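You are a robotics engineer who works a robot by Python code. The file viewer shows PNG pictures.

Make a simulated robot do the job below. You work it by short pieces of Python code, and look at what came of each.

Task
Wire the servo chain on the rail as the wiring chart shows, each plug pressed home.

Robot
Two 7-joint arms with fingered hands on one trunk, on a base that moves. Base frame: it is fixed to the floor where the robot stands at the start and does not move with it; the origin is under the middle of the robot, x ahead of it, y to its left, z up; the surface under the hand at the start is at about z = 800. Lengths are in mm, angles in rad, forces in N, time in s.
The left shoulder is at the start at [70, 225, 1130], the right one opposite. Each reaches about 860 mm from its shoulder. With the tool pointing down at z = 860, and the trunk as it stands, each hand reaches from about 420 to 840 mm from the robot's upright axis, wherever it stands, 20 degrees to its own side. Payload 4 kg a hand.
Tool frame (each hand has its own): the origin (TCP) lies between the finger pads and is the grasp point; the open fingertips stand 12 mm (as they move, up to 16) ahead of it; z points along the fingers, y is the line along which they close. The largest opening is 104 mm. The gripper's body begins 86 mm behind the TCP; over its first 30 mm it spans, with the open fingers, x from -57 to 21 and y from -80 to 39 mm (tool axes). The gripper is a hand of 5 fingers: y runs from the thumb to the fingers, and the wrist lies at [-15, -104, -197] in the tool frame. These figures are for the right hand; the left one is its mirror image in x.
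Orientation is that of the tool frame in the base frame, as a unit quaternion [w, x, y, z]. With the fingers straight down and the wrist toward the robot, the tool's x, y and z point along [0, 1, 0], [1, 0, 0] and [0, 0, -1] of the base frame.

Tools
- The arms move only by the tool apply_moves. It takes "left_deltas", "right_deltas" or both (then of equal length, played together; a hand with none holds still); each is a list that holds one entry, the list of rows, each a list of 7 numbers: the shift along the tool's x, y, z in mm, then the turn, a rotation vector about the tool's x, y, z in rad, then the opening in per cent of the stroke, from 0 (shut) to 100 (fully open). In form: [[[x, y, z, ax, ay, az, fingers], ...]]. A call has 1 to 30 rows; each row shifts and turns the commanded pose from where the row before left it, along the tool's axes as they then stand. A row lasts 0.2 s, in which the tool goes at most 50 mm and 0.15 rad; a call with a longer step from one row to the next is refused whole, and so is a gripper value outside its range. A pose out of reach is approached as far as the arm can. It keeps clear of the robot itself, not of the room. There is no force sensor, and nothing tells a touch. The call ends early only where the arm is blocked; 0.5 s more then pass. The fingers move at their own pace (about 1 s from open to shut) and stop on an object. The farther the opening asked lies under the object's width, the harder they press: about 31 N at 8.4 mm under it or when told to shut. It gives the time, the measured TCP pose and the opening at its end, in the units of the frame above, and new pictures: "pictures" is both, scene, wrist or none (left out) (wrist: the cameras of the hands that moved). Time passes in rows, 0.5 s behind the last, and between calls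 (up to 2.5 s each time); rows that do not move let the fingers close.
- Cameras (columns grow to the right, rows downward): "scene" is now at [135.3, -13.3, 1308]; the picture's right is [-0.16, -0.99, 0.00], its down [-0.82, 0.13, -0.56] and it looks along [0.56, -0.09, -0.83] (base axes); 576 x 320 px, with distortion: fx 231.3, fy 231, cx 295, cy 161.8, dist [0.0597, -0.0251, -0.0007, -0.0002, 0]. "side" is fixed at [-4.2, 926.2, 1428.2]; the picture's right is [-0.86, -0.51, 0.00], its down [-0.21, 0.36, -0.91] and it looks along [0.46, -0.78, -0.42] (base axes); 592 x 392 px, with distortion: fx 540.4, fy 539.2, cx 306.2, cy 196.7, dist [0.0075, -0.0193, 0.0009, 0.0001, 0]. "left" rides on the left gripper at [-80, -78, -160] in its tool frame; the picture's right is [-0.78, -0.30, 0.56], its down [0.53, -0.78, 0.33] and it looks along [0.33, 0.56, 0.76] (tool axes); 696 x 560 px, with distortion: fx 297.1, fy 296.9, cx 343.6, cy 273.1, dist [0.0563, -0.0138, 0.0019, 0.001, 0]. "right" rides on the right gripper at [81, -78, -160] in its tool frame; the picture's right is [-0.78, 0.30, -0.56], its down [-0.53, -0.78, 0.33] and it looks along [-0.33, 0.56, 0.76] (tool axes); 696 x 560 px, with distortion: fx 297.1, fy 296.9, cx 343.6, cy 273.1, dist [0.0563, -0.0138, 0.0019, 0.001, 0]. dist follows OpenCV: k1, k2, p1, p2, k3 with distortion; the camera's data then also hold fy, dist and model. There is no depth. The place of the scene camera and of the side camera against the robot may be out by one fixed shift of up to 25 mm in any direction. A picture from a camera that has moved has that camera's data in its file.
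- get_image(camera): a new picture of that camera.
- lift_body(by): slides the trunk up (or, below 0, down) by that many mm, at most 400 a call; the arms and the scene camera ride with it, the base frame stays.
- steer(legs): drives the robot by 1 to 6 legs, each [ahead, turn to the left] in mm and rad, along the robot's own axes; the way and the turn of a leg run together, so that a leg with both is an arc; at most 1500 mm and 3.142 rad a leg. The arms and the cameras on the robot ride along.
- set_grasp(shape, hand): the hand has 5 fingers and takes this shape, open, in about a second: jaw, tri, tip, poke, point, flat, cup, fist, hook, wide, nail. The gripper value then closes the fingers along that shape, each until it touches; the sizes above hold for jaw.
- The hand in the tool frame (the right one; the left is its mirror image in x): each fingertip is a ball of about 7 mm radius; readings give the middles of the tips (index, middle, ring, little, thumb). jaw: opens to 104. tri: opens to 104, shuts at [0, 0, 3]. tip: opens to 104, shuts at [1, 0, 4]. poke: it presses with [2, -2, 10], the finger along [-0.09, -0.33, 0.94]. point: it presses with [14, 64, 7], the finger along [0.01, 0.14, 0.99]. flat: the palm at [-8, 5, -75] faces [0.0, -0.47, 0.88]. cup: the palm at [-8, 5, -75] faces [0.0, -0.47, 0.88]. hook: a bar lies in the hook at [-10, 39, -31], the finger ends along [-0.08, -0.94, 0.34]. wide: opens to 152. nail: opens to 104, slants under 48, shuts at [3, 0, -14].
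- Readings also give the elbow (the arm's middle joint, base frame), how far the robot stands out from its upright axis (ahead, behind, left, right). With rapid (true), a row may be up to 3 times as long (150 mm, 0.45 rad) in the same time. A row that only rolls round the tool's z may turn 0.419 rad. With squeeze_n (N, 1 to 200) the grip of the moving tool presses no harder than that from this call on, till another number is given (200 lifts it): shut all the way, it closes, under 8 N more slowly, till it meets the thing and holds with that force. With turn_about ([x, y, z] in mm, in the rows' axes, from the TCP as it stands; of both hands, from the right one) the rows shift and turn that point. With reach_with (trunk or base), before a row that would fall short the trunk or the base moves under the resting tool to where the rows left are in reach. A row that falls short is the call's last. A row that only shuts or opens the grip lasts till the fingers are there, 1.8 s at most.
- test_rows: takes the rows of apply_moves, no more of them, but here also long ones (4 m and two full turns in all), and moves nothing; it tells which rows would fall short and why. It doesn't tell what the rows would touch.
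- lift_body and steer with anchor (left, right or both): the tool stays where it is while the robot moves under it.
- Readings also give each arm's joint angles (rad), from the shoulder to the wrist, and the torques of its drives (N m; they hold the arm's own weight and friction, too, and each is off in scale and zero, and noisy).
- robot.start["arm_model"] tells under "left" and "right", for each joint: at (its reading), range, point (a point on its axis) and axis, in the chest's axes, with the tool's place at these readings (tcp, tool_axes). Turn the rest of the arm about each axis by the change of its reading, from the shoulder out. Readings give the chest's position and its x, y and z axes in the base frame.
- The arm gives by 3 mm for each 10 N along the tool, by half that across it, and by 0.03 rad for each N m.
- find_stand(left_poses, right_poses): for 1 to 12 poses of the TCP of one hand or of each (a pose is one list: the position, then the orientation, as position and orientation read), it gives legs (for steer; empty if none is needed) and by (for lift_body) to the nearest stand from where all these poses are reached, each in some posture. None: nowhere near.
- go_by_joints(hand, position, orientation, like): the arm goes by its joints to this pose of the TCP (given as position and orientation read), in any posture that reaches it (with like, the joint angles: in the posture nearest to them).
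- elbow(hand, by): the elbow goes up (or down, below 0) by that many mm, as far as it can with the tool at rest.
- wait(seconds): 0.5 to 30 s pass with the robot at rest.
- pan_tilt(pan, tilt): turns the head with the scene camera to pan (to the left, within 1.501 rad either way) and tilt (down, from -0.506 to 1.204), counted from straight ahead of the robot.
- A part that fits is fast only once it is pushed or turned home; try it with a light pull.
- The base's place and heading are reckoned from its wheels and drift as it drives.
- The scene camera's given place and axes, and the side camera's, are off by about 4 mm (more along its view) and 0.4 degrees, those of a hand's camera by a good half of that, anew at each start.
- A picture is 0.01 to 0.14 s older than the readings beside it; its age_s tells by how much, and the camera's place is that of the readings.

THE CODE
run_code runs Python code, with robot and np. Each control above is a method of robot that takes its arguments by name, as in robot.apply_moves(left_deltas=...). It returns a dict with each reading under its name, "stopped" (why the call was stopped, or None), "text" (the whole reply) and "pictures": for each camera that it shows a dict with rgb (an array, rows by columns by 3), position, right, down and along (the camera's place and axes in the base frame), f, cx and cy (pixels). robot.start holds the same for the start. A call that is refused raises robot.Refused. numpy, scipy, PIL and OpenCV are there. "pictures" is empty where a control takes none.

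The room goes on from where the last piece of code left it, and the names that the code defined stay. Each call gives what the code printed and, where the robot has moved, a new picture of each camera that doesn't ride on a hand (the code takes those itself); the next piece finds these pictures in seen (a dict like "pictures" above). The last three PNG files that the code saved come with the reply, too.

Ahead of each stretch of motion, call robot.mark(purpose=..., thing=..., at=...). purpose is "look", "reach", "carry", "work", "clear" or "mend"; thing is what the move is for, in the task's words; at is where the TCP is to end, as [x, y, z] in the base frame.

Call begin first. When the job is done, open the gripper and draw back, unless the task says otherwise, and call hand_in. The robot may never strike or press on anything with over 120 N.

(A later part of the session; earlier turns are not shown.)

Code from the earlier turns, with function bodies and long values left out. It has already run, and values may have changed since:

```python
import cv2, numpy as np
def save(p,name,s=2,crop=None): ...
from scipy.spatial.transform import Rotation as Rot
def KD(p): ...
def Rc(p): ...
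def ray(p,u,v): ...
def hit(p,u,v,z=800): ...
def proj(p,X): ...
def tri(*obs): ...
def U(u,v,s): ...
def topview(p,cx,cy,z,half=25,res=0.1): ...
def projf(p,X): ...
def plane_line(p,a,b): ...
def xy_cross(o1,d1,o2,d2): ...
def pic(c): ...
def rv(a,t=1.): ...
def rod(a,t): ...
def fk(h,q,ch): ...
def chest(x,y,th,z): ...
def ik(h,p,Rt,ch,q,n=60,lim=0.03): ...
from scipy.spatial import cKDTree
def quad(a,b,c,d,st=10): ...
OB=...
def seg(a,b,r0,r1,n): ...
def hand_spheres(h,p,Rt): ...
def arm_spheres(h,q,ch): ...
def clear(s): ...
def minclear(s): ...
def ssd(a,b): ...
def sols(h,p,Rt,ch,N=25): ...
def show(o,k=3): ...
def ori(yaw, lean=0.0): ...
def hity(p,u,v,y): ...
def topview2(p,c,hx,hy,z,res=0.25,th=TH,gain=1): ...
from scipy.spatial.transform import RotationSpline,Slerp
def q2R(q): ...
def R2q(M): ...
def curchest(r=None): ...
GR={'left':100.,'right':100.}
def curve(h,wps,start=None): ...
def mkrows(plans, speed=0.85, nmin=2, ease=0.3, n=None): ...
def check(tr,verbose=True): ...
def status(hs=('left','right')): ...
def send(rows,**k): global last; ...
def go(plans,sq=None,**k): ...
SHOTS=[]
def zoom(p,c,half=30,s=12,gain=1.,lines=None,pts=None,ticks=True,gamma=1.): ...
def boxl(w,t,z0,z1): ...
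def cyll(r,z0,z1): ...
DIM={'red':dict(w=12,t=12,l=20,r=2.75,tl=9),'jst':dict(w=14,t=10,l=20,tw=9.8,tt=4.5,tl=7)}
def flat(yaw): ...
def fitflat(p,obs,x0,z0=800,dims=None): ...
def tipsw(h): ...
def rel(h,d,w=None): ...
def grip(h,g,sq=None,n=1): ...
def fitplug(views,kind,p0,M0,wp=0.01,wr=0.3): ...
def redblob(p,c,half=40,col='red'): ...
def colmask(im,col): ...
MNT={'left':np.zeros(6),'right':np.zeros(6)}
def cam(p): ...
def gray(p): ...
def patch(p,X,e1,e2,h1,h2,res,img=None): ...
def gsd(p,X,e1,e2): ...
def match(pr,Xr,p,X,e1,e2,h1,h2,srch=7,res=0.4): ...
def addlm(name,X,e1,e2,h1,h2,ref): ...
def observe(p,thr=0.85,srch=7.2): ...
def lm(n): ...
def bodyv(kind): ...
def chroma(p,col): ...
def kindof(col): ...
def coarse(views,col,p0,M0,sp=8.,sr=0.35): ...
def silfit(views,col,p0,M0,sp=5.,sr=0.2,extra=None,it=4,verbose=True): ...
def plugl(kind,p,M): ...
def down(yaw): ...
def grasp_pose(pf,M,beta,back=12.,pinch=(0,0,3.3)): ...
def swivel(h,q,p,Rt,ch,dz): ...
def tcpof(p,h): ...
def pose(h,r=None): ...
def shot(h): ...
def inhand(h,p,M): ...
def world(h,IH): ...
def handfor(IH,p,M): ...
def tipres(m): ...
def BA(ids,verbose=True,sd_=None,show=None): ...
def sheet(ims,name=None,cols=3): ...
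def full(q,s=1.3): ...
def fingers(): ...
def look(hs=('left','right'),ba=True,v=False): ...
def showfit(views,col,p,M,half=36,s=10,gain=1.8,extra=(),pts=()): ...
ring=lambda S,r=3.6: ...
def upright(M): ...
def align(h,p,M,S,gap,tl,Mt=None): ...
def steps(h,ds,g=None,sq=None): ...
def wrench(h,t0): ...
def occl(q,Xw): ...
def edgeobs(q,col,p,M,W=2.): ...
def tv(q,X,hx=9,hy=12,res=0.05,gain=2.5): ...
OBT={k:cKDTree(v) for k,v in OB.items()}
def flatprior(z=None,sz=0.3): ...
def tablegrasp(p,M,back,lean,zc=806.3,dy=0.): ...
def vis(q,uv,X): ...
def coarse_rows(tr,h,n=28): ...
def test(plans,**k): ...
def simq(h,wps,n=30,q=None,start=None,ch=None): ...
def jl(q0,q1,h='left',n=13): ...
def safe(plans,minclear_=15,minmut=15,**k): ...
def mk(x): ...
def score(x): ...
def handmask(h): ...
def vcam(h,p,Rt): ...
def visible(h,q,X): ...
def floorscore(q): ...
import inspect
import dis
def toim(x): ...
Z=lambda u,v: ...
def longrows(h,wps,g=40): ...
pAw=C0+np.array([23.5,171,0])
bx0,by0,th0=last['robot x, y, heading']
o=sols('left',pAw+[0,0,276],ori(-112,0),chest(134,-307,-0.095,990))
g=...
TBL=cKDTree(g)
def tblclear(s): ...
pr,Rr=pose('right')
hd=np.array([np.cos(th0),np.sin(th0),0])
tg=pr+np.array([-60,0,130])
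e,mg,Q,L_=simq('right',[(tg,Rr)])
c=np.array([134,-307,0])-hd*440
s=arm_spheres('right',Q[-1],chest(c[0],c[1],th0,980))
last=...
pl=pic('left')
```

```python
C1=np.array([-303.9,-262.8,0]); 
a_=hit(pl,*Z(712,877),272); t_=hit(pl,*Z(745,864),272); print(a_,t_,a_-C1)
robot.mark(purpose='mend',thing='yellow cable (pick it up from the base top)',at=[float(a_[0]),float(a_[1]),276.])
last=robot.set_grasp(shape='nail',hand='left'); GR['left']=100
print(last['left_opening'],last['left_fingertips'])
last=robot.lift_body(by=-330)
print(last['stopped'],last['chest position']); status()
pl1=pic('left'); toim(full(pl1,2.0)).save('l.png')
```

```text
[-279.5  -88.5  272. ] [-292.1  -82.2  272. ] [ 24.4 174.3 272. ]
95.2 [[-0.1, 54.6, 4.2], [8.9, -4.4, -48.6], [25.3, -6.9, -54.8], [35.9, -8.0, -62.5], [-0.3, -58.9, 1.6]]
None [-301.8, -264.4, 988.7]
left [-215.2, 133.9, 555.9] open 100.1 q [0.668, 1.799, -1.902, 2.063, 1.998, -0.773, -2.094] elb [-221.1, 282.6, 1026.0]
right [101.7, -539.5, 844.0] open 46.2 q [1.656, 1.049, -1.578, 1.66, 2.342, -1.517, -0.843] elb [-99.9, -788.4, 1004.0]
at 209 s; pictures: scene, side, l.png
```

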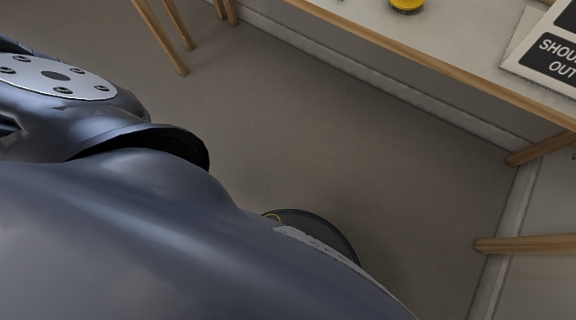

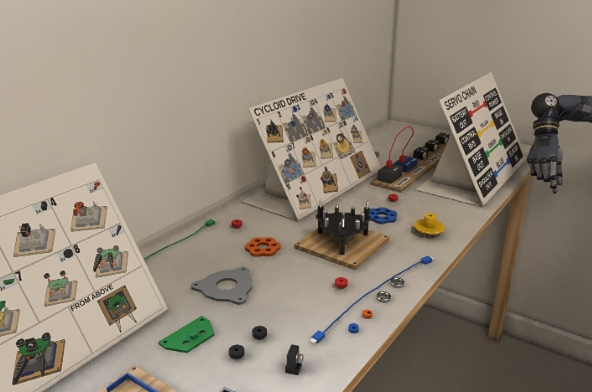

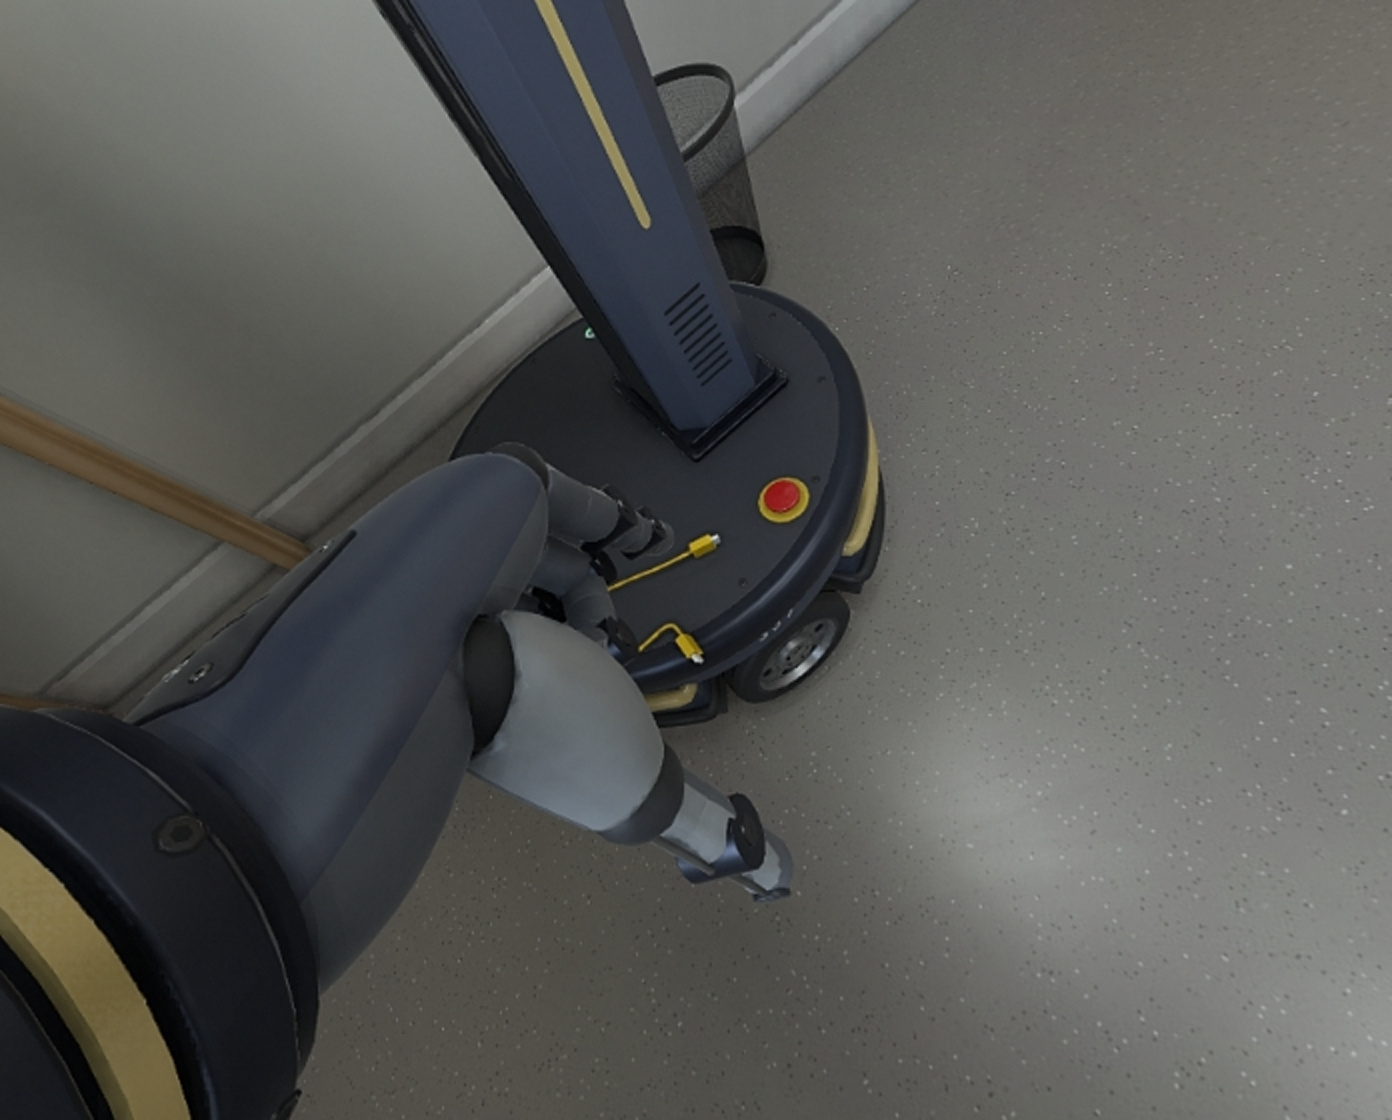

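```python
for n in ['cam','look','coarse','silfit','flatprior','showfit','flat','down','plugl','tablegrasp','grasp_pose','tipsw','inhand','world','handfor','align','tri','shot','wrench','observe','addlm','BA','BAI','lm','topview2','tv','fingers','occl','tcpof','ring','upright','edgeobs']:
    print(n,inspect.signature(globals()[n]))
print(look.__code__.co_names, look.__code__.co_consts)
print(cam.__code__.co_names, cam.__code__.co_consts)
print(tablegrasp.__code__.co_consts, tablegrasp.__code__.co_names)
print(MNT)
print(DIM)
print(SHOTS[-1].keys() if isinstance(SHOTS,list) else list(SHOTS.keys())[-3:])
```

```text
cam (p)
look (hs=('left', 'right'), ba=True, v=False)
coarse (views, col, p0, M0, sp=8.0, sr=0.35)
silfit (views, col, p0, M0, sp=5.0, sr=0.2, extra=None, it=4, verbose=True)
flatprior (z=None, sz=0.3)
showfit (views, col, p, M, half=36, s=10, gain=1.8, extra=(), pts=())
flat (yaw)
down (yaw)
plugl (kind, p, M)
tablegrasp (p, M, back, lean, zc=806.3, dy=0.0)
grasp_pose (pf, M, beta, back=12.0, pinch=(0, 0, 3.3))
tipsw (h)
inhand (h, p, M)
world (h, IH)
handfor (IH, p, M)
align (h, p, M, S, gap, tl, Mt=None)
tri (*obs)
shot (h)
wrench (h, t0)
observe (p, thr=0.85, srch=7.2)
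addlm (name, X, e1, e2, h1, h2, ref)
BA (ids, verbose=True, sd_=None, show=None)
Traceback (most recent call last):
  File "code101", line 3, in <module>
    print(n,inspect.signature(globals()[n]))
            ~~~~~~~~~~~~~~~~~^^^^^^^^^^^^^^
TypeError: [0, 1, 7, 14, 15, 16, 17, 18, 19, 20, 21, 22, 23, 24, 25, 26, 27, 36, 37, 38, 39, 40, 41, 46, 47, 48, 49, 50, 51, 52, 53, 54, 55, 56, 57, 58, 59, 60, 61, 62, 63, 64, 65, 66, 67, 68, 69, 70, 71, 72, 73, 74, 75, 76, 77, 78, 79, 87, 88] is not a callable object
at 209 s; pictures: none, as the robot has not moved
```

```python
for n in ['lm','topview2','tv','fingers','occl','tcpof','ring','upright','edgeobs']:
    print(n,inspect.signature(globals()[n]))
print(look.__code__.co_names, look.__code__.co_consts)
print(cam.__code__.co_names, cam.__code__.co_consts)
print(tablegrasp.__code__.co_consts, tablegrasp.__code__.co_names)
print(MNT)
print(DIM)
print(type(SHOTS),len(SHOTS),SHOTS[-1].keys())
dis.dis(look)
```

```text
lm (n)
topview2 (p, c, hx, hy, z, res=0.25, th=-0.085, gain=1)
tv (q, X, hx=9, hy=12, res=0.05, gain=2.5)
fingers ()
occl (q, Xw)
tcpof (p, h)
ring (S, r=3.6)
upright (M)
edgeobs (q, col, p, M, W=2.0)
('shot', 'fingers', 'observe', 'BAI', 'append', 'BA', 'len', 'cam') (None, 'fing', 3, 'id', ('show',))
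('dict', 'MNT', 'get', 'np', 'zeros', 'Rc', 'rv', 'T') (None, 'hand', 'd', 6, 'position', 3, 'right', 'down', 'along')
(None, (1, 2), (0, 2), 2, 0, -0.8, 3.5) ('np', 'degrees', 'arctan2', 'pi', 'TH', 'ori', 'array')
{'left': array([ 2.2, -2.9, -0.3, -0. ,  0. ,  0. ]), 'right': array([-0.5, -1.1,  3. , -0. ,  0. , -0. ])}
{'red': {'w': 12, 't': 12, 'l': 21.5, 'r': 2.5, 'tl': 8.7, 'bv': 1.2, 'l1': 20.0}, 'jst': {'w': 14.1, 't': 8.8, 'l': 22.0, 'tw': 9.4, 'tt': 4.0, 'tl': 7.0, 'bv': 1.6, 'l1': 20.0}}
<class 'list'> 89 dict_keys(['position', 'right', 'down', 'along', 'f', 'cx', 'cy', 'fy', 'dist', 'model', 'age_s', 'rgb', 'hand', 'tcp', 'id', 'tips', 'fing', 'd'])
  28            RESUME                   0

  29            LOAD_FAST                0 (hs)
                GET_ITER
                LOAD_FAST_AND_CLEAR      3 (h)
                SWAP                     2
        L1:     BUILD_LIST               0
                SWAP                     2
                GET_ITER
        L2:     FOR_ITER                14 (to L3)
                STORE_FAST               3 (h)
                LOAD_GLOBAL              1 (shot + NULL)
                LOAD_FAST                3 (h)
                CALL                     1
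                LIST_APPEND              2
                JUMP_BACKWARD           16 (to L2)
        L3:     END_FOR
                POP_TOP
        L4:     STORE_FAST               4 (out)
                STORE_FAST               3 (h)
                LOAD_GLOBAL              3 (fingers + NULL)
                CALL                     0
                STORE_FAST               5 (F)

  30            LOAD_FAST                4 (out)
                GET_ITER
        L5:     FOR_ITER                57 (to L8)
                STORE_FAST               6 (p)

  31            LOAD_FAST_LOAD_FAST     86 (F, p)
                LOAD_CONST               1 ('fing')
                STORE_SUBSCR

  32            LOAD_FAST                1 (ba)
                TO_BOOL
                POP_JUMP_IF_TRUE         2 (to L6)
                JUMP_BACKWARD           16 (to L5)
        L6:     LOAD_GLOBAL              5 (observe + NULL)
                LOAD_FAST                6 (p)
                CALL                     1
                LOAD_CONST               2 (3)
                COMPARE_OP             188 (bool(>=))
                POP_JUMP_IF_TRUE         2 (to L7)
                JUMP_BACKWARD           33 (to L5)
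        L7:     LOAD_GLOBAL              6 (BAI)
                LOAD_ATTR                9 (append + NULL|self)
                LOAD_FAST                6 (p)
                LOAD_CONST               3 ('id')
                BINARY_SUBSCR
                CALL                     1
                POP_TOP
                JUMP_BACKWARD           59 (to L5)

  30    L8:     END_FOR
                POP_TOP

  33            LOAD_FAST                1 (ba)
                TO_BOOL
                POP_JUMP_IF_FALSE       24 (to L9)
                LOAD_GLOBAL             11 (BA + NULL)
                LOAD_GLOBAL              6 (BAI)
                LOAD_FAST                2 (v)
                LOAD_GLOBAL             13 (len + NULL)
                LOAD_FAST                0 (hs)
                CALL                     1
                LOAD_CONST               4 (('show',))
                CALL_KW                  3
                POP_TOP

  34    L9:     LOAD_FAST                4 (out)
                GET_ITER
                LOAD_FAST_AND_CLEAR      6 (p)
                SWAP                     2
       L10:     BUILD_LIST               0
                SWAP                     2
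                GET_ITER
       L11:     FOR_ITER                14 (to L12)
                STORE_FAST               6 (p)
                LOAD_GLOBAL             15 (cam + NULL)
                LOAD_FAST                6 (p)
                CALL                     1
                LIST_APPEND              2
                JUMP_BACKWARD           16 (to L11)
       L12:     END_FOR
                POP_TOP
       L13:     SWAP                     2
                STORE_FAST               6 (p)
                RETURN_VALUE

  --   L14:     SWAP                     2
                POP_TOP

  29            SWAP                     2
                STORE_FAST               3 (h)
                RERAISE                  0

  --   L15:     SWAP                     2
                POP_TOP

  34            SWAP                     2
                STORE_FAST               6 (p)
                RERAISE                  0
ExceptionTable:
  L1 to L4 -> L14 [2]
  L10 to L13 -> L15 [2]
at 209 s; pictures: none, as the robot has not moved
```

```python
v1=look(('left',),ba=False)[0]
pl['hand']='left'; v0=cam(pl)
Xa=tri((v0,*Z(712,877)),(v1,704/2-.25,546/2-.25)); print(Xa)
p0=hit(v1,713/2,541/2,271.5); a=hit(v1,694/2,550/2,271.5); yw=np.arctan2(*(p0-a)[1::-1]); print(p0,yw)
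print(flat(yw))
out=silfit([v1],'yellow',p0,flat(yw),extra=flatprior(271.4))
print(out)
pY,MY=out[0],out[1]
im=showfit([v1],'yellow',pY,MY,half=30,s=14)
print(type(im))
if im is not None: toim(im).save('fit.png')
```

```text
(array([-283.4,  -87.5,  267. ]), array([1.1, 1.1]))
[-293.   -80.1  271.5] 2.7101559447358503
[[-0.4  0.  -0.9]
 [-0.9  0.   0.4]
 [ 0.   1.   0. ]]
n [30] rms 0.3 front [-293.2  -83.1  271.4] axis [-0.929, 0.371, -0.0] w [-0.371, -0.929, -0.001] sd [0.29, 0.31, 0.3] [0.2 0.2 2.4]
(array([-293.2,  -83.1,  271.4]), array([[-0.4, -0. , -0.9],
       [-0.9, -0. ,  0.4],
       [-0. ,  1. , -0. ]]))
<class 'list'>
Traceback (most recent call last):
  File "code103", line 12, in <module>
    if im is not None: toim(im).save('fit.png')
                       ~~~~^^^^
  File "code93", line 2, in toim
    def toim(x): return x if hasattr(x,'save') else Image.fromarray(x)
                                                    ~~~~~~~~~~~~~~~^^^
AttributeError: 'list' object has no attribute '__array_interface__'
at 209 s; pictures: none, as the robot has not moved
```

```python
def nailpose(p,M,back,z,side=1):
    ax=M[:,2].copy(); ax[2]=0; ax/=np.linalg.norm(ax)
    x=-ax*side; zz=np.array([0,0,-1.]); y=np.cross(zz,x)
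    c=p-ax*back
    return np.array([c[0],c[1],z]),np.column_stack([x,y,zz])
pg,Rg=nailpose(pY,MY,8.5,320); print(pg,np.round(Rg,3))
p_,R_=pose('left')
W=[((p_+pg)/2+np.array([0,0,0]),Slerp([0,1],Rot.from_matrix([R_,Rg]))(0.6).as_matrix(),45),(pg,Rg,25)]
test({'left':W})
```

```text
[-285.3  -86.2  320. ] [[ 0.9 -0.4  0. ]
 [-0.4 -0.9  0. ]
 [-0.  -0.  -1. ]]
rows 10 ikerr 0.0002 mutual 314
  left clear (541, 'drive', 6) low 309 q [-0.04, 0.87, -1.59, 1.6, 0.84, -0.15, -1.09] elbow [-197.5  193.2  762. ]
every row is in reach
at 209 s; pictures: scene, side
```

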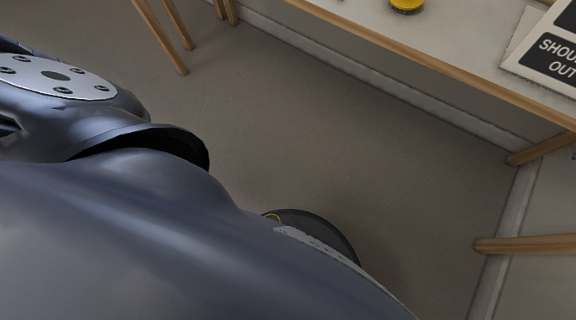

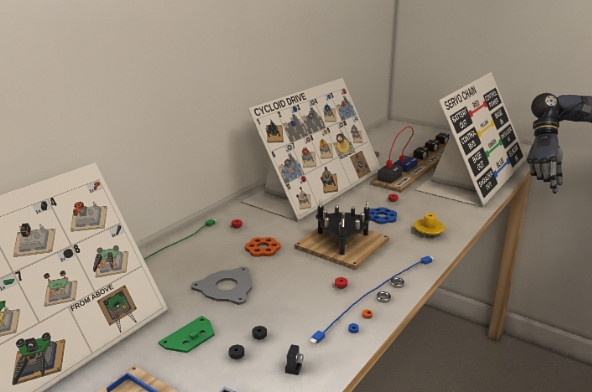

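```python
go({'left':W},speed=0.7)
print(last['left_fingertips'],last['left_opening'])
v2=look(('left',),ba=False)[0]
out=silfit([v2],'yellow',pY,MY,extra=flatprior(271.4))
out2=silfit([v1,v2],'yellow',out[0],out[1],extra=flatprior(None))
sheet(showfit([v1,v2],'yellow',out2[0],out2[1],half=40,s=10),'fit.png',cols=2)
toim(full(v2,2.0)).save('l.png')
```

```text
left err [ 0.1  0.3 -1.5] [0.11, 0.2, 0.14]
left [-284.7, -87.2, 318.7] open 25.1 q [-0.04, 0.873, -1.59, 1.599, 0.857, -0.161, -1.1] elb [-200.6, 190.8, 761.3]
[[-2.6, 18.1, -15.0], [8.9, -4.4, -48.6], [24.6, -7.0, -55.7], [36.6, -8.5, -62.4], [-1.9, -20.4, -14.9]] 25.1
n [51] rms 0.5 front [-293.5  -84.5  271.5] axis [-0.935, 0.355, -0.0] w [-0.355, -0.935, -0.004] sd [0.14, 0.17, 0.3] [0.2 0.2 0.7]
n [30, 51] rms 0.5 front [-293.2  -85.2  269.8] axis [-0.939, 0.344, -0.0] w [-0.344, -0.939, -0.004] sd [0.19, 0.33, 0.65] [0.2 0.2 0.7]
at 212 s; pictures: scene, side, fit.png, l.png
```

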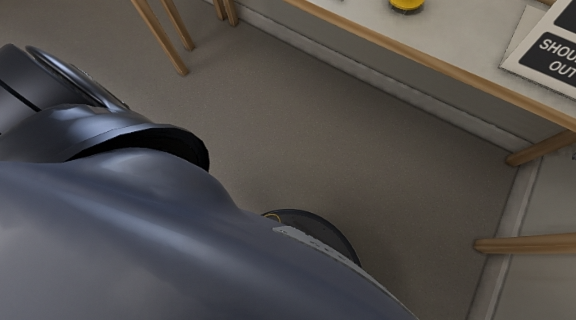

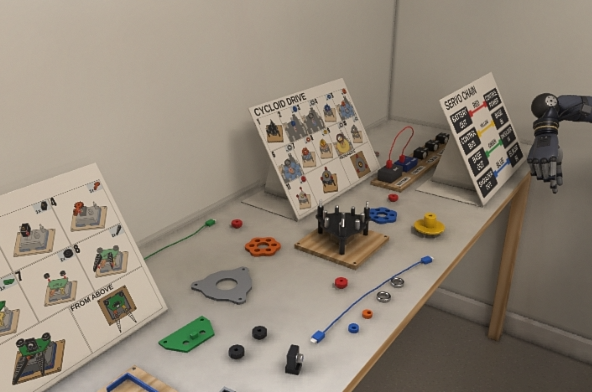

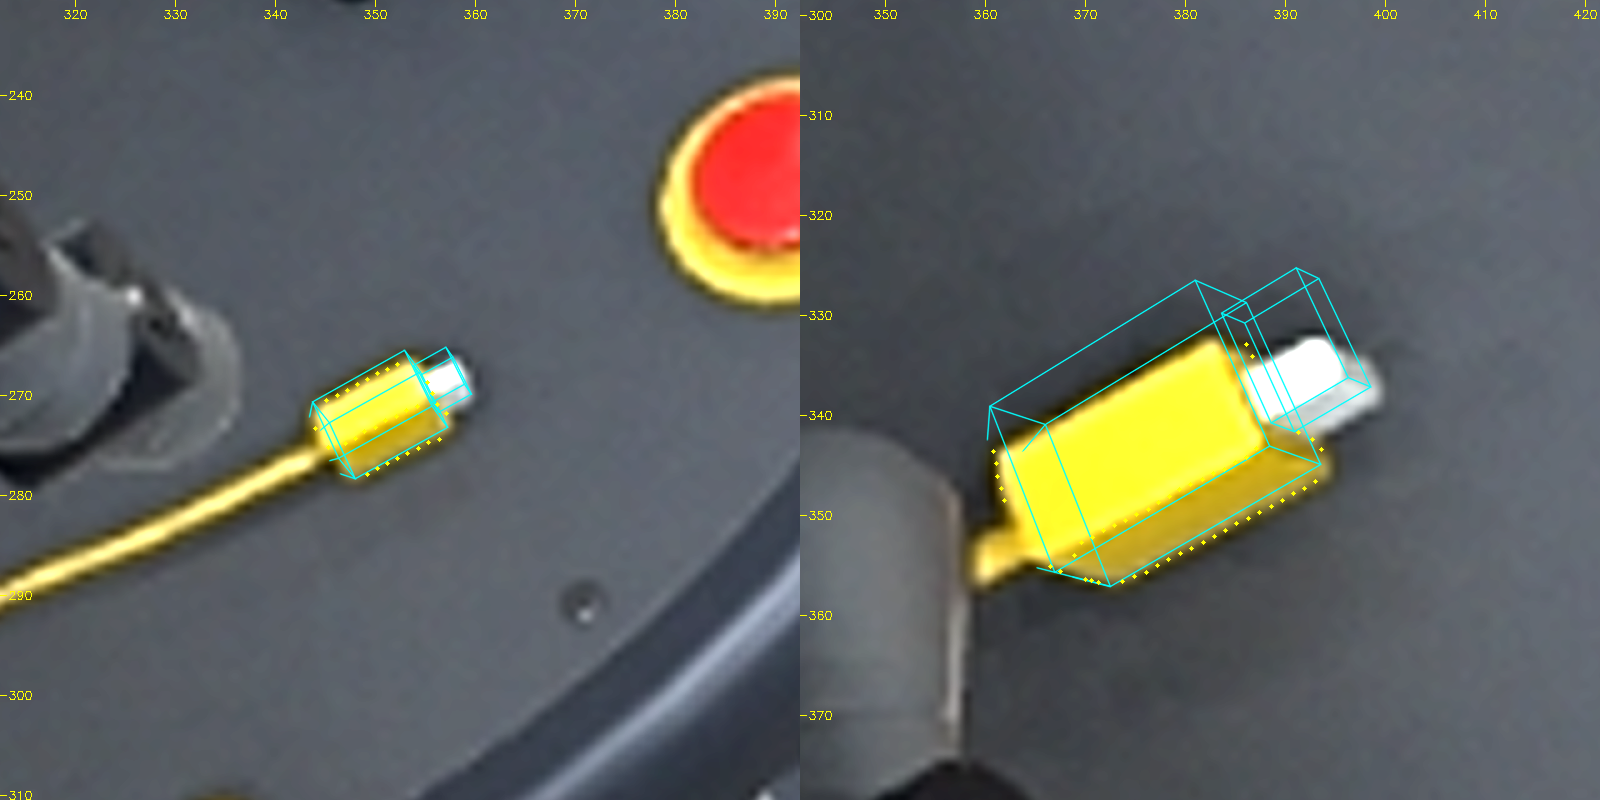

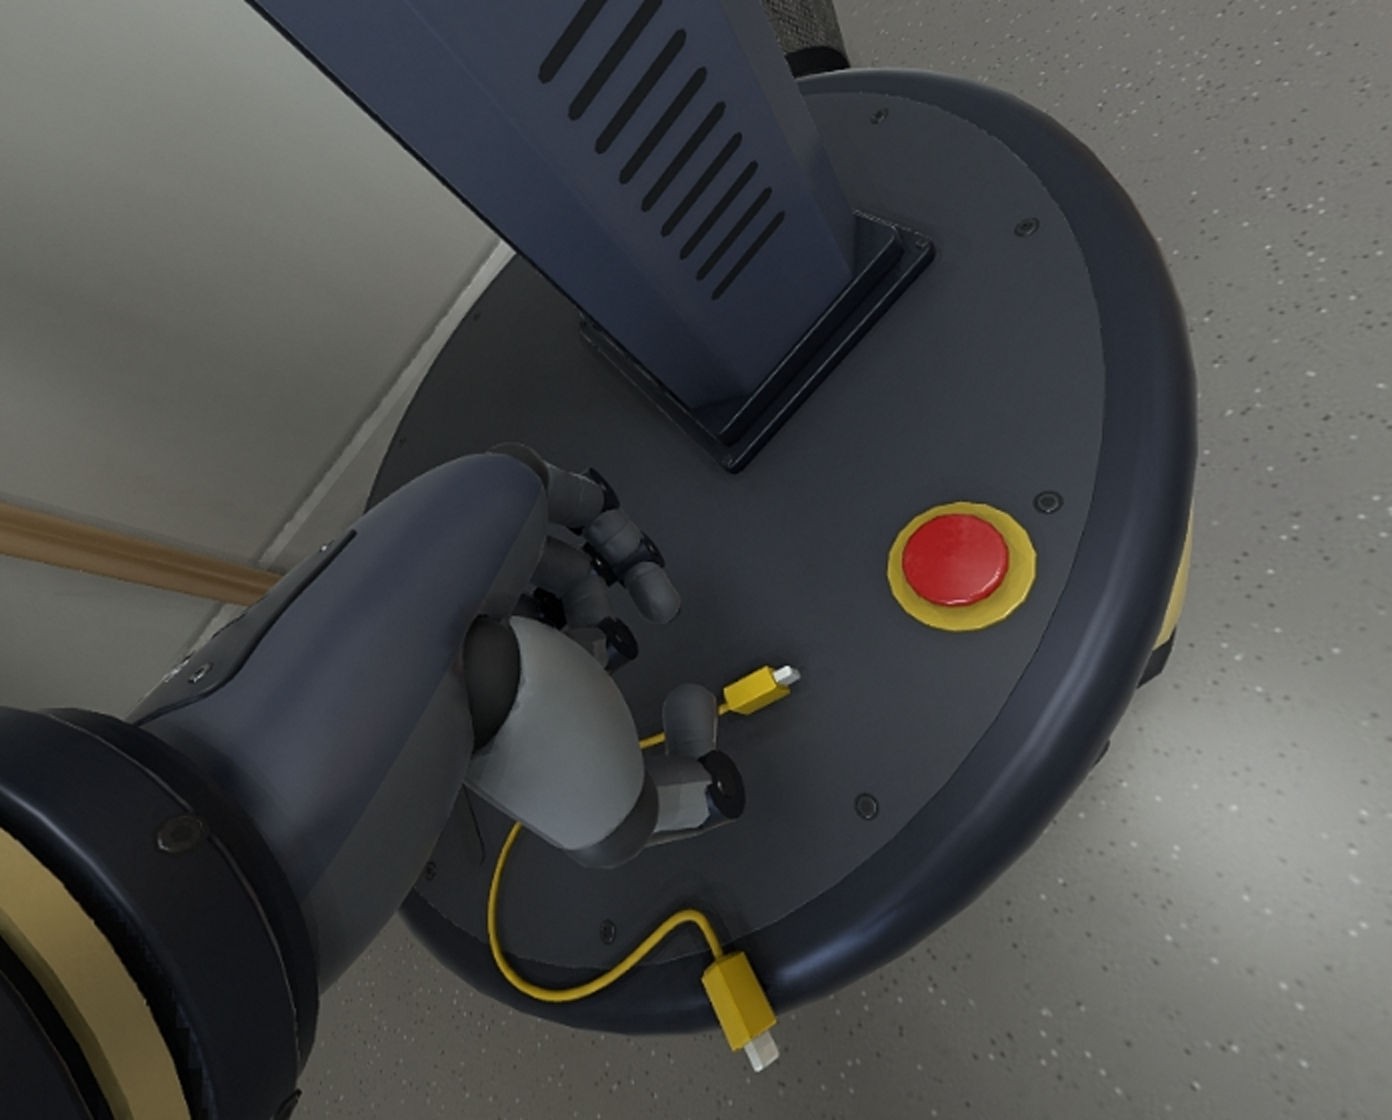

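```python
for roll in (0,30,60,90,120,150):
    M0=out[1]@Rot.from_rotvec([0,0,np.radians(roll)]).as_matrix()
    c=coarse([v1,v2],'yellow',out[0],M0,sp=4,sr=0.15)
    print(roll,end=' ')
    o=silfit([v1,v2],'yellow',c[0],c[1],sr=0.5)
    if roll==90: o90=o
    if roll==0: o0=o
sheet(showfit([v1,v2],'yellow',o90[0],o90[1],half=28,s=16,gain=1.1),'fit.png',cols=2)
```

```text
0 n [20, 40] rms 0.39 front [-290.4  -81.5  275.9] axis [-0.807, 0.478, 0.347] w [-0.399, -0.874, 0.278] sd [0.17, 0.38, 0.71] [1.3 1.4 0.7]
30 n [23, 54] rms 0.3 front [-290.2  -79.9  278.1] axis [-0.771, 0.498, 0.396] w [-0.317, -0.84, 0.44] sd [0.17, 0.33, 0.66] [0.6 0.9 0.5]
60 n [30, 71] rms 0.21 front [-292.8  -80.9  272.7] axis [-0.923, 0.384, -0.031] w [-0.018, 0.037, 0.999] sd [0.14, 0.22, 0.46] [0.7 1.5 0.5]
90 n [30, 71] rms 0.21 front [-292.8  -80.9  272.7] axis [-0.923, 0.384, -0.03] w [-0.017, 0.037, 0.999] sd [0.14, 0.22, 0.46] [0.7 1.4 0.6]
120 n [13, 54] rms 0.25 front [-289.8  -88.   258.7] axis [-0.791, 0.108, -0.602] w [-0.31, 0.778, 0.547] sd [0.19, 0.35, 0.71] [0.9 1.2 0.7]
150 n [11, 57] rms 0.29 front [-289.7  -88.2  258.4] axis [-0.791, 0.108, -0.602] w [-0.308, 0.779, 0.546] sd [0.2, 0.38, 0.76] [0.9 1.2 0.7]
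at 212 s; pictures: fit.png
```

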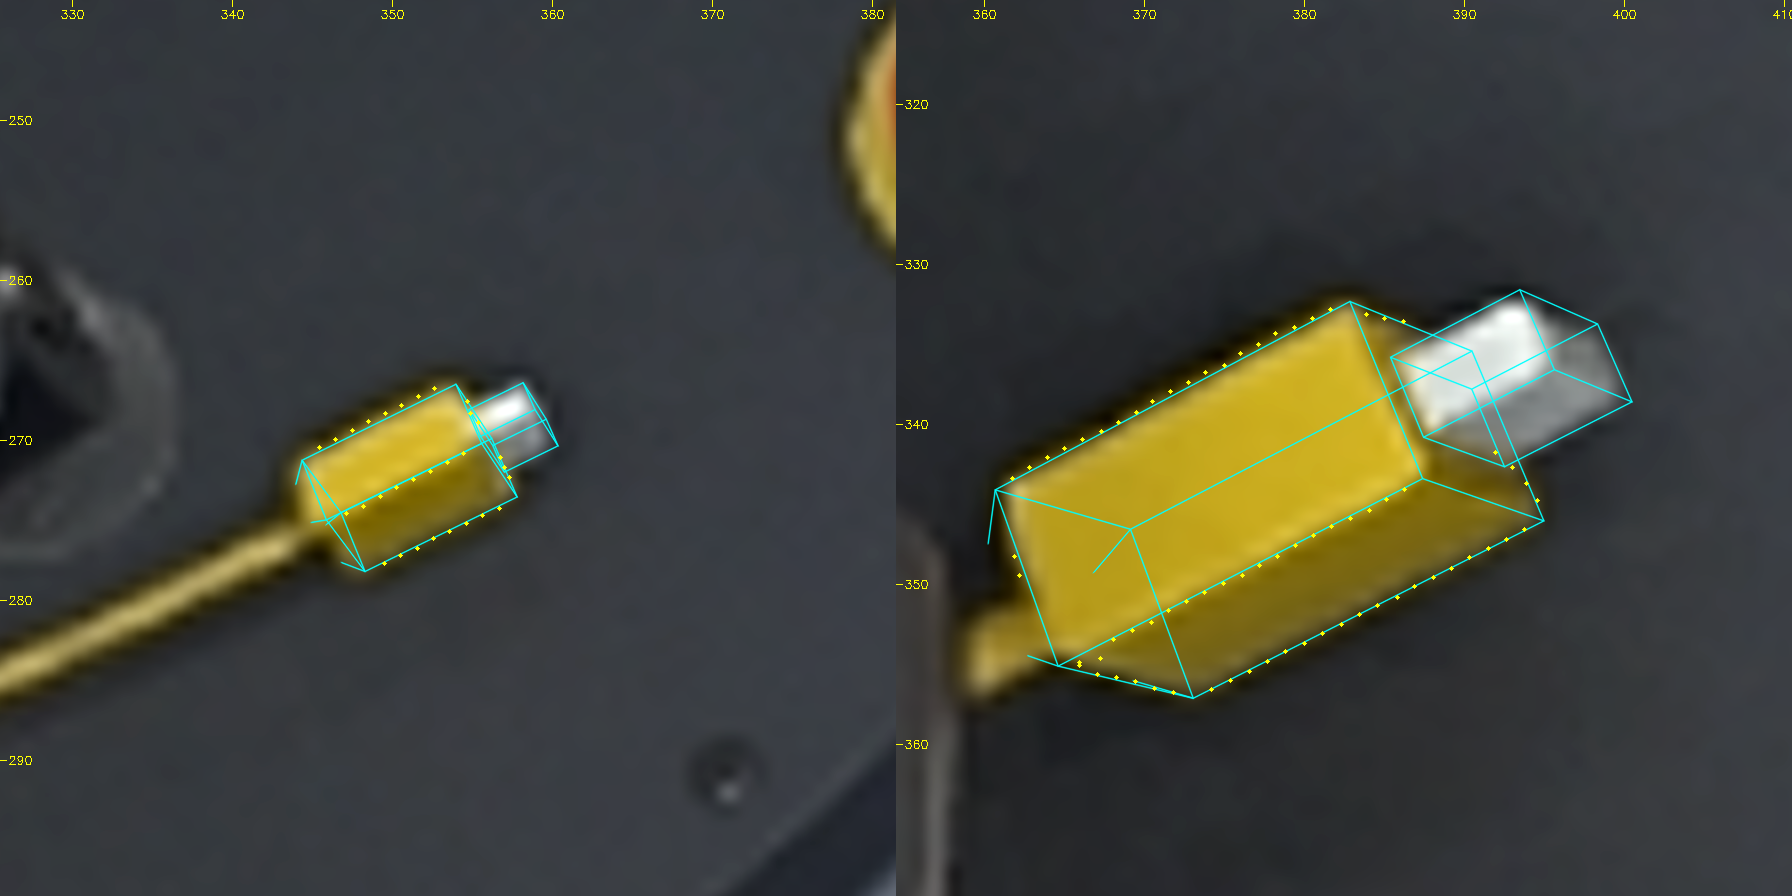

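```python
pY,MY=o90
last=robot.set_grasp(shape='tip',hand='left'); GR['left']=100
def sidegrasp(p,M,back,lean,zc,pinch=(0,-0.5,3.3)):
    ax=M[:,2].copy(); ax[2]=0; ax/=np.linalg.norm(ax)
    x=-ax; zz=np.array([0,0,-1.]); y=np.cross(zz,x)
    R=np.column_stack([x,y,zz])
    a=np.radians(lean)   # +lean: body toward tool +x
    R=R@Rot.from_rotvec([0,-a,0]).as_matrix()
    c=p-ax*back; c[2]=zc
    return c-R@np.array(pinch),R
pg,Rg=sidegrasp(pY,MY,6.5,-10,274.5); print(pg,np.round(Rg,2)); print(np.round(ori(-108,-10),2))
for dz in (0,-1,-2,-3):
    print(dz,robot.test_rows(left_deltas=longrows('left',[(pg+[0,0,15],Rg),(pg+[0,0,dz],Rg)],20))['text'].split('\n')[0])
```

```text
[-287.5  -83.7  277.7] [[ 0.9 -0.4  0.2]
 [-0.4 -0.9 -0.1]
 [ 0.2  0.  -1. ]]
[[ 0.9 -0.4  0.2]
 [-0.4 -0.9 -0.1]
 [ 0.2  0.  -1. ]]
0 every row is in reach
-1 every row is in reach
-2 every row is in reach
-3 every row is in reach
at 214 s; pictures: scene, side
```

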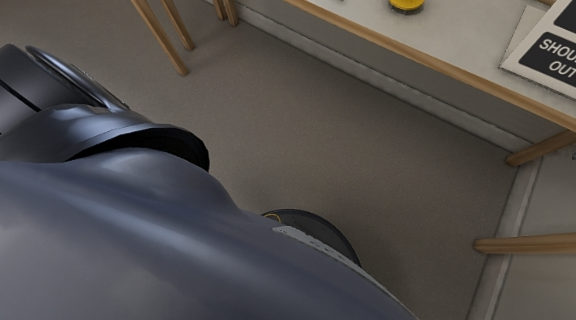

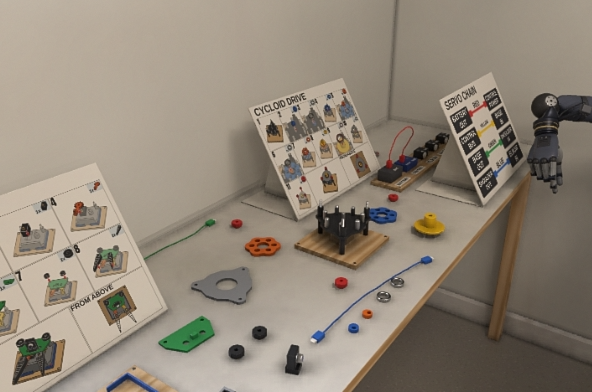

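```python
p_,R_=pose('left')
go({'left':[((p_+pg)/2+[0,0,6],Slerp([0,1],Rot.from_matrix([R_,Rg]))(0.7).as_matrix(),22),(pg+[0,0,6],Rg,20)]},n=6)
print(last['left_fingertips'],last['left_opening'])
v3=look(('left',),ba=False)[0]
o=silfit([v1,v2,v3],'yellow',pY,MY,sr=0.3)
o3=silfit([v3],'yellow',o[0],o[1],sp=1.0,sr=0.03)
tw=tipsw('left'); print(tw)
for t in tw: print(np.round(o[1].T@(t-o[0]),1))
sheet(showfit([v2,v3],'yellow',o[0],o[1],half=45,s=10,gain=1.3,pts=tw),'fit.png',cols=2)
```

```text
left err [ 1.  -1.9  0.8] [0.04, -0.24, -0.17]
left [-285.6, -85.4, 283.3] open 25.6 q [-0.119, 0.796, -1.566, 1.407, 0.733, 0.07, -1.154] elb [-219.3, 176.4, 745.0]
[[0.0, 19.1, 4.3], [8.7, -4.3, -47.1], [25.5, -6.9, -54.7], [35.8, -8.2, -61.9], [-0.3, -21.4, 2.7]] 25.6
n [28, 73, 72] rms 0.37 front [-294.5  -80.2  274.2] axis [-0.936, 0.333, -0.111] w [-0.089, 0.08, 0.993] sd [0.14, 0.2, 0.33] [0.5 1.  0.5]
n [79] rms 0.25 front [-295.1  -80.6  273.2] axis [-0.927, 0.375, -0.035] w [-0.014, 0.058, 0.998] sd [0.32, 0.42, 0.57] [0.5 1.  0.6]
[array([-293.2, -103.4,  280.3]), array([-278. ,  -65.9,  281.9])]
[  4.1 -21.7  -9.7]
[  7.4  18.7 -11.5]
at 217 s; pictures: scene, side, fit.png
```

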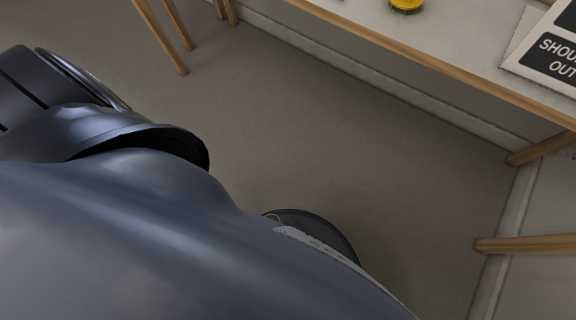

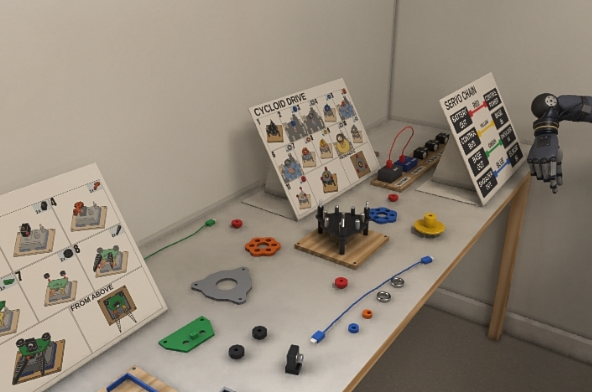

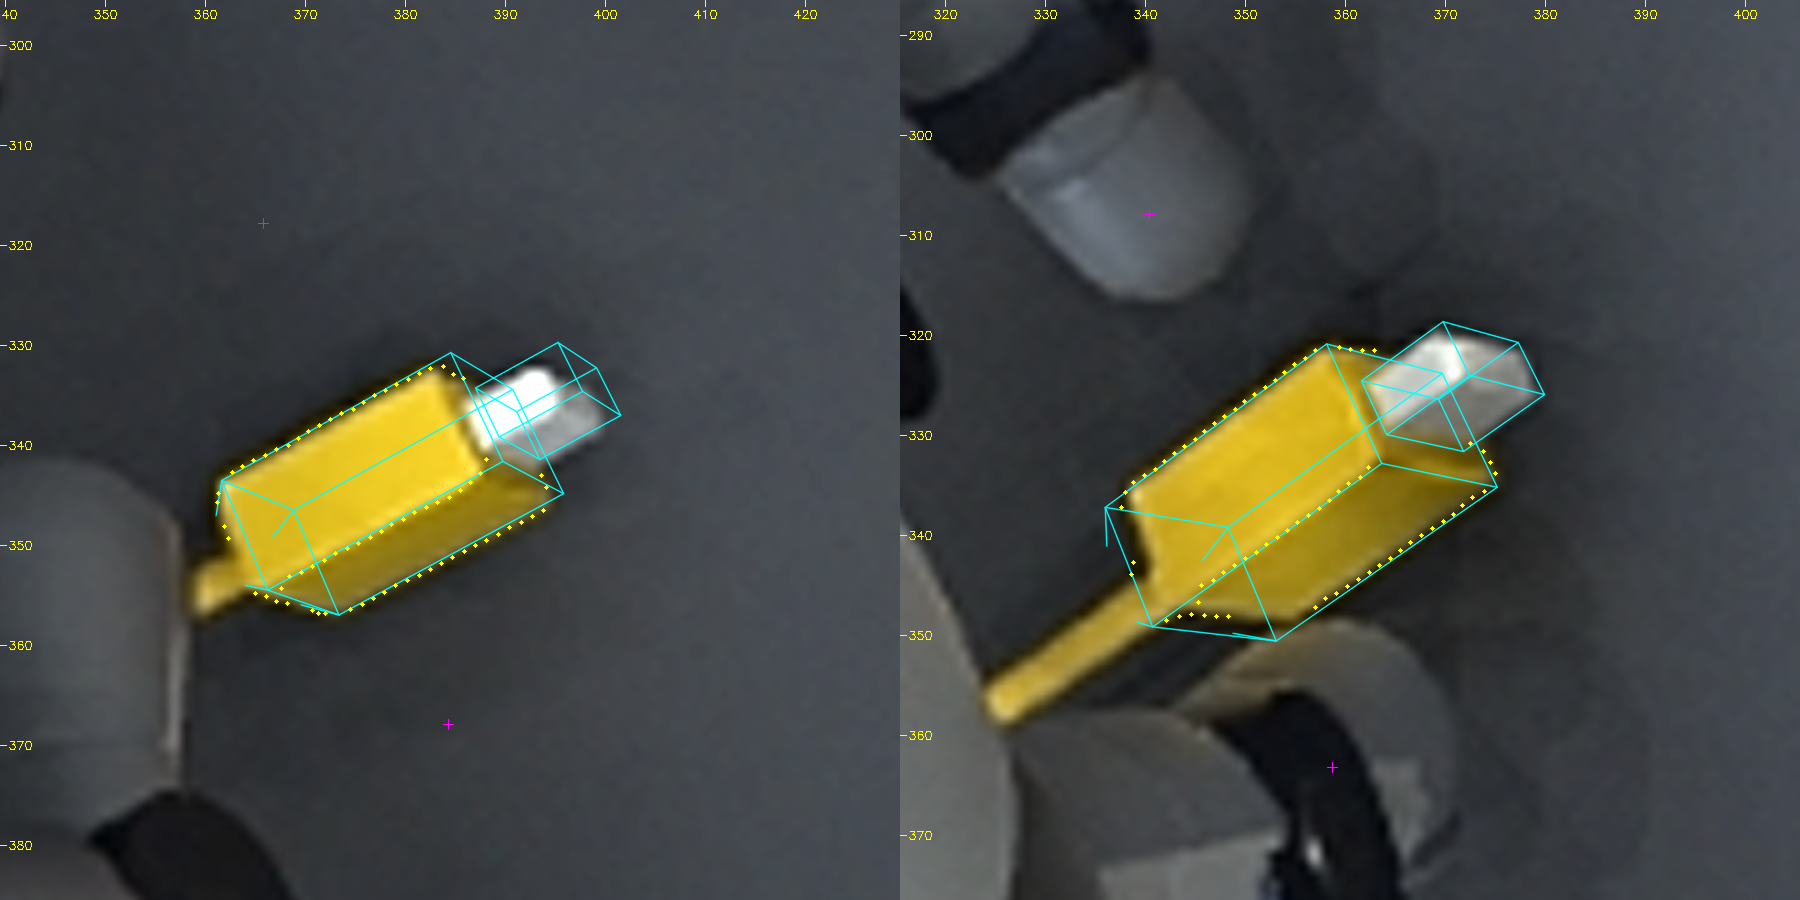

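```python
pY,MY=o3
ax=MY[:,2].copy(); ax[2]=0; ax/=np.linalg.norm(ax)
d=ax*3.4+np.array([0,0,-6.4])
tqL=np.array(last['left_joint torques'])
steps('left',[d*0.6,d*0.4],g=18)
grip('left',0,15)
print(last['left_fingertips'],last['left_opening'])
v4=look(('left',),ba=False)[0]
o4=silfit([v4],'yellow',pY,MY,sp=1.0,sr=0.08)
tw=tipsw('left')
for t in tw: print(np.round(o4[1].T@(t-o4[0]),1))
sheet(showfit([v4],'yellow',o4[0],o4[1],half=45,s=10,gain=1.3,pts=tw),'fit.png',cols=1)
```

```text
left moved [-2.   2.8 -8. ] asked [-3.2  1.3 -6.4] rot [ 0.1 -0.  -0. ] tq [-2.04, 6.46, -0.23, 2.84, -0.04, 0.37, 0.21] tips [0.1, 15.7, 3.7] [0.2, -16.7, 2.8]
left opening 6.8 [-6.0, 4.6, 3.0] [6.5, -4.0, -0.5] [-288.4, -83.2, 278.3]
[[-6.0, 4.6, 3.0], [9.0, -3.9, -52.1], [25.0, -6.7, -60.3], [35.8, -7.0, -65.0], [6.5, -4.0, -0.5]] 6.8
n [4] rms 0.08 front [-295.3  -81.1  273.4] axis [-0.928, 0.37, -0.033] w [-0.005, 0.075, 0.997] sd [0.95, 0.66, 0.92] [4.3 4.3 3.8]
[-1.  -3.1 -1.3]
[  4.9   4.9 -13.3]
at 221 s; pictures: scene, side, fit.png
```

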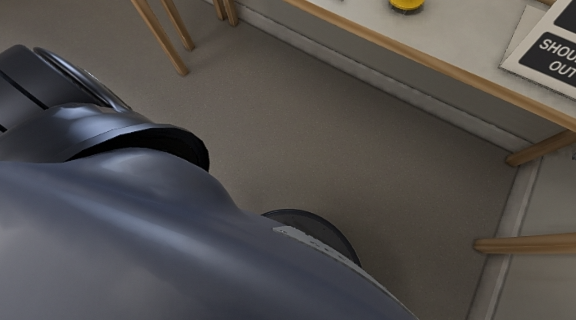

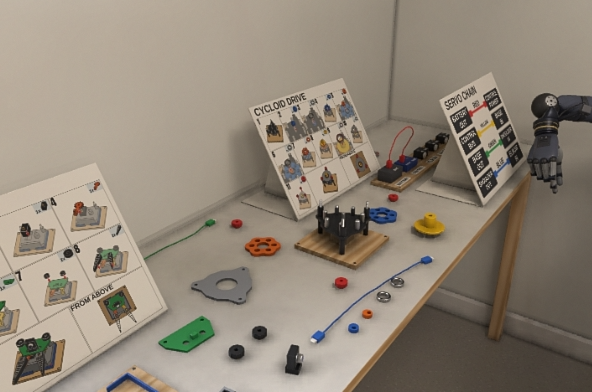

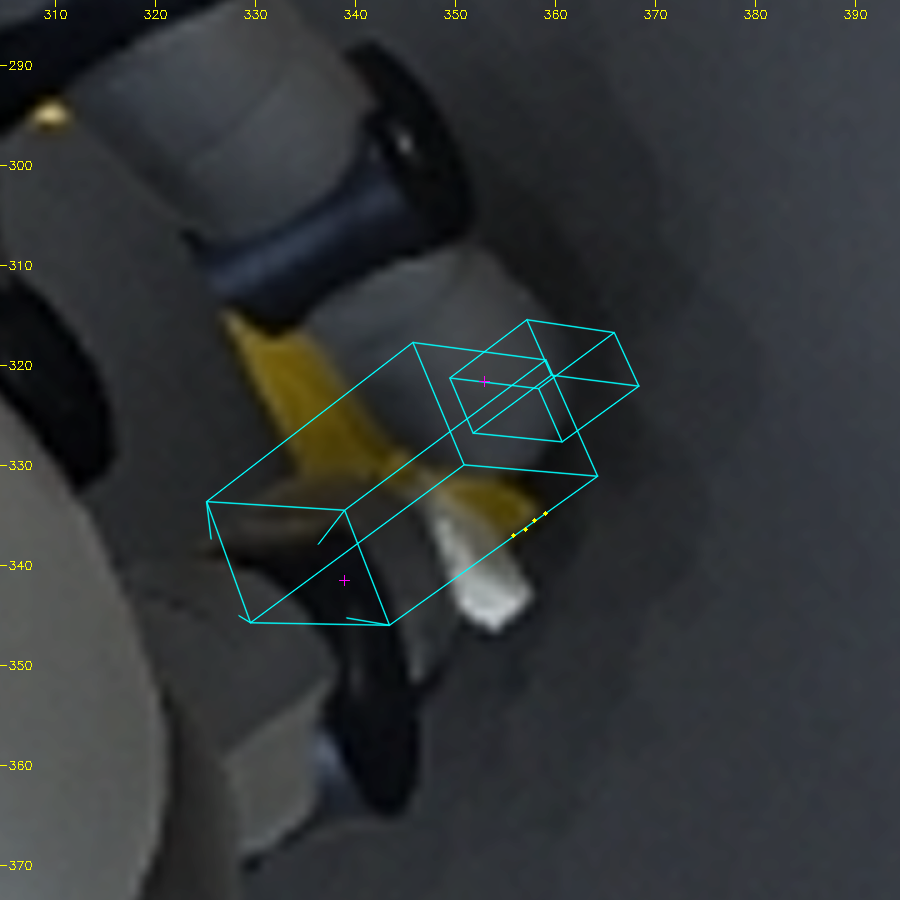

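```python
toim(full(v4,2.0)).save('l.png')
a=v4['rgb'][260:400,270:420].astype(float); a=(255*(a/255)**0.6).astype(np.uint8)
toim(cv2.resize(a,None,fx=9,fy=9,interpolation=cv2.INTER_CUBIC)).save('z.png')
print(last['text'])
```

```text
clock: 220.1
left_position: [-288.4, -83.2, 278.3]
left_orientation: [0.016, 0.976, -0.197, 0.088]
left_opening: 6.8
left_shape: tip
left_fingertips: [[-6.0, 4.6, 3.0], [9.0, -3.9, -52.1], [25.0, -6.7, -60.3], [35.8, -7.0, -65.0], [6.5, -4.0, -0.5]]
left_joint angles: [-0.106, 0.78, -1.593, 1.372, 0.733, 0.094, -1.141]
left_joint torques: [-2.72, 6.15, -0.29, 2.74, -0.04, 0.48, 0.23]
left_elbow: [-217.6, 174.0, 740.1]
right_position: [102.3, -539.2, 845.0]
right_orientation: [-0.183, 0.04, 0.982, 0.008]
right_opening: 46.2
right_shape: tip
right_fingertips: [[-0.2, 30.1, 3.3], [-9.5, -3.7, -47.3], [-25.0, -7.2, -55.0], [-36.0, -7.8, -61.8], [0.5, -30.8, 3.0]]
right_joint angles: [1.655, 1.049, -1.578, 1.66, 2.342, -1.517, -0.845]
right_joint torques: [13.47, -0.78, 7.12, -0.38, 0.81, 0.18, 0.01]
right_elbow: [-99.5, -789.2, 1001.2]
left joints allow a turn about the tool's z of: [2.443, -2.618]
trunk travel left (down, up): [-484.0, 456.0]
robot x, y, heading: [-303.9, -262.8, -0.091]
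stands out: [575.0, 270.0, 510.0, 568.0]
chest position: [-301.9, -264.4, 988.3]
chest axes: [[0.9954, -0.0957, -0.0001], [0.0957, 0.9954, 0.0], [0.0001, 0.0, 1.0]]
head pan, tilt: [0.599, 1.201]
at 221 s; pictures: l.png, z.png
```

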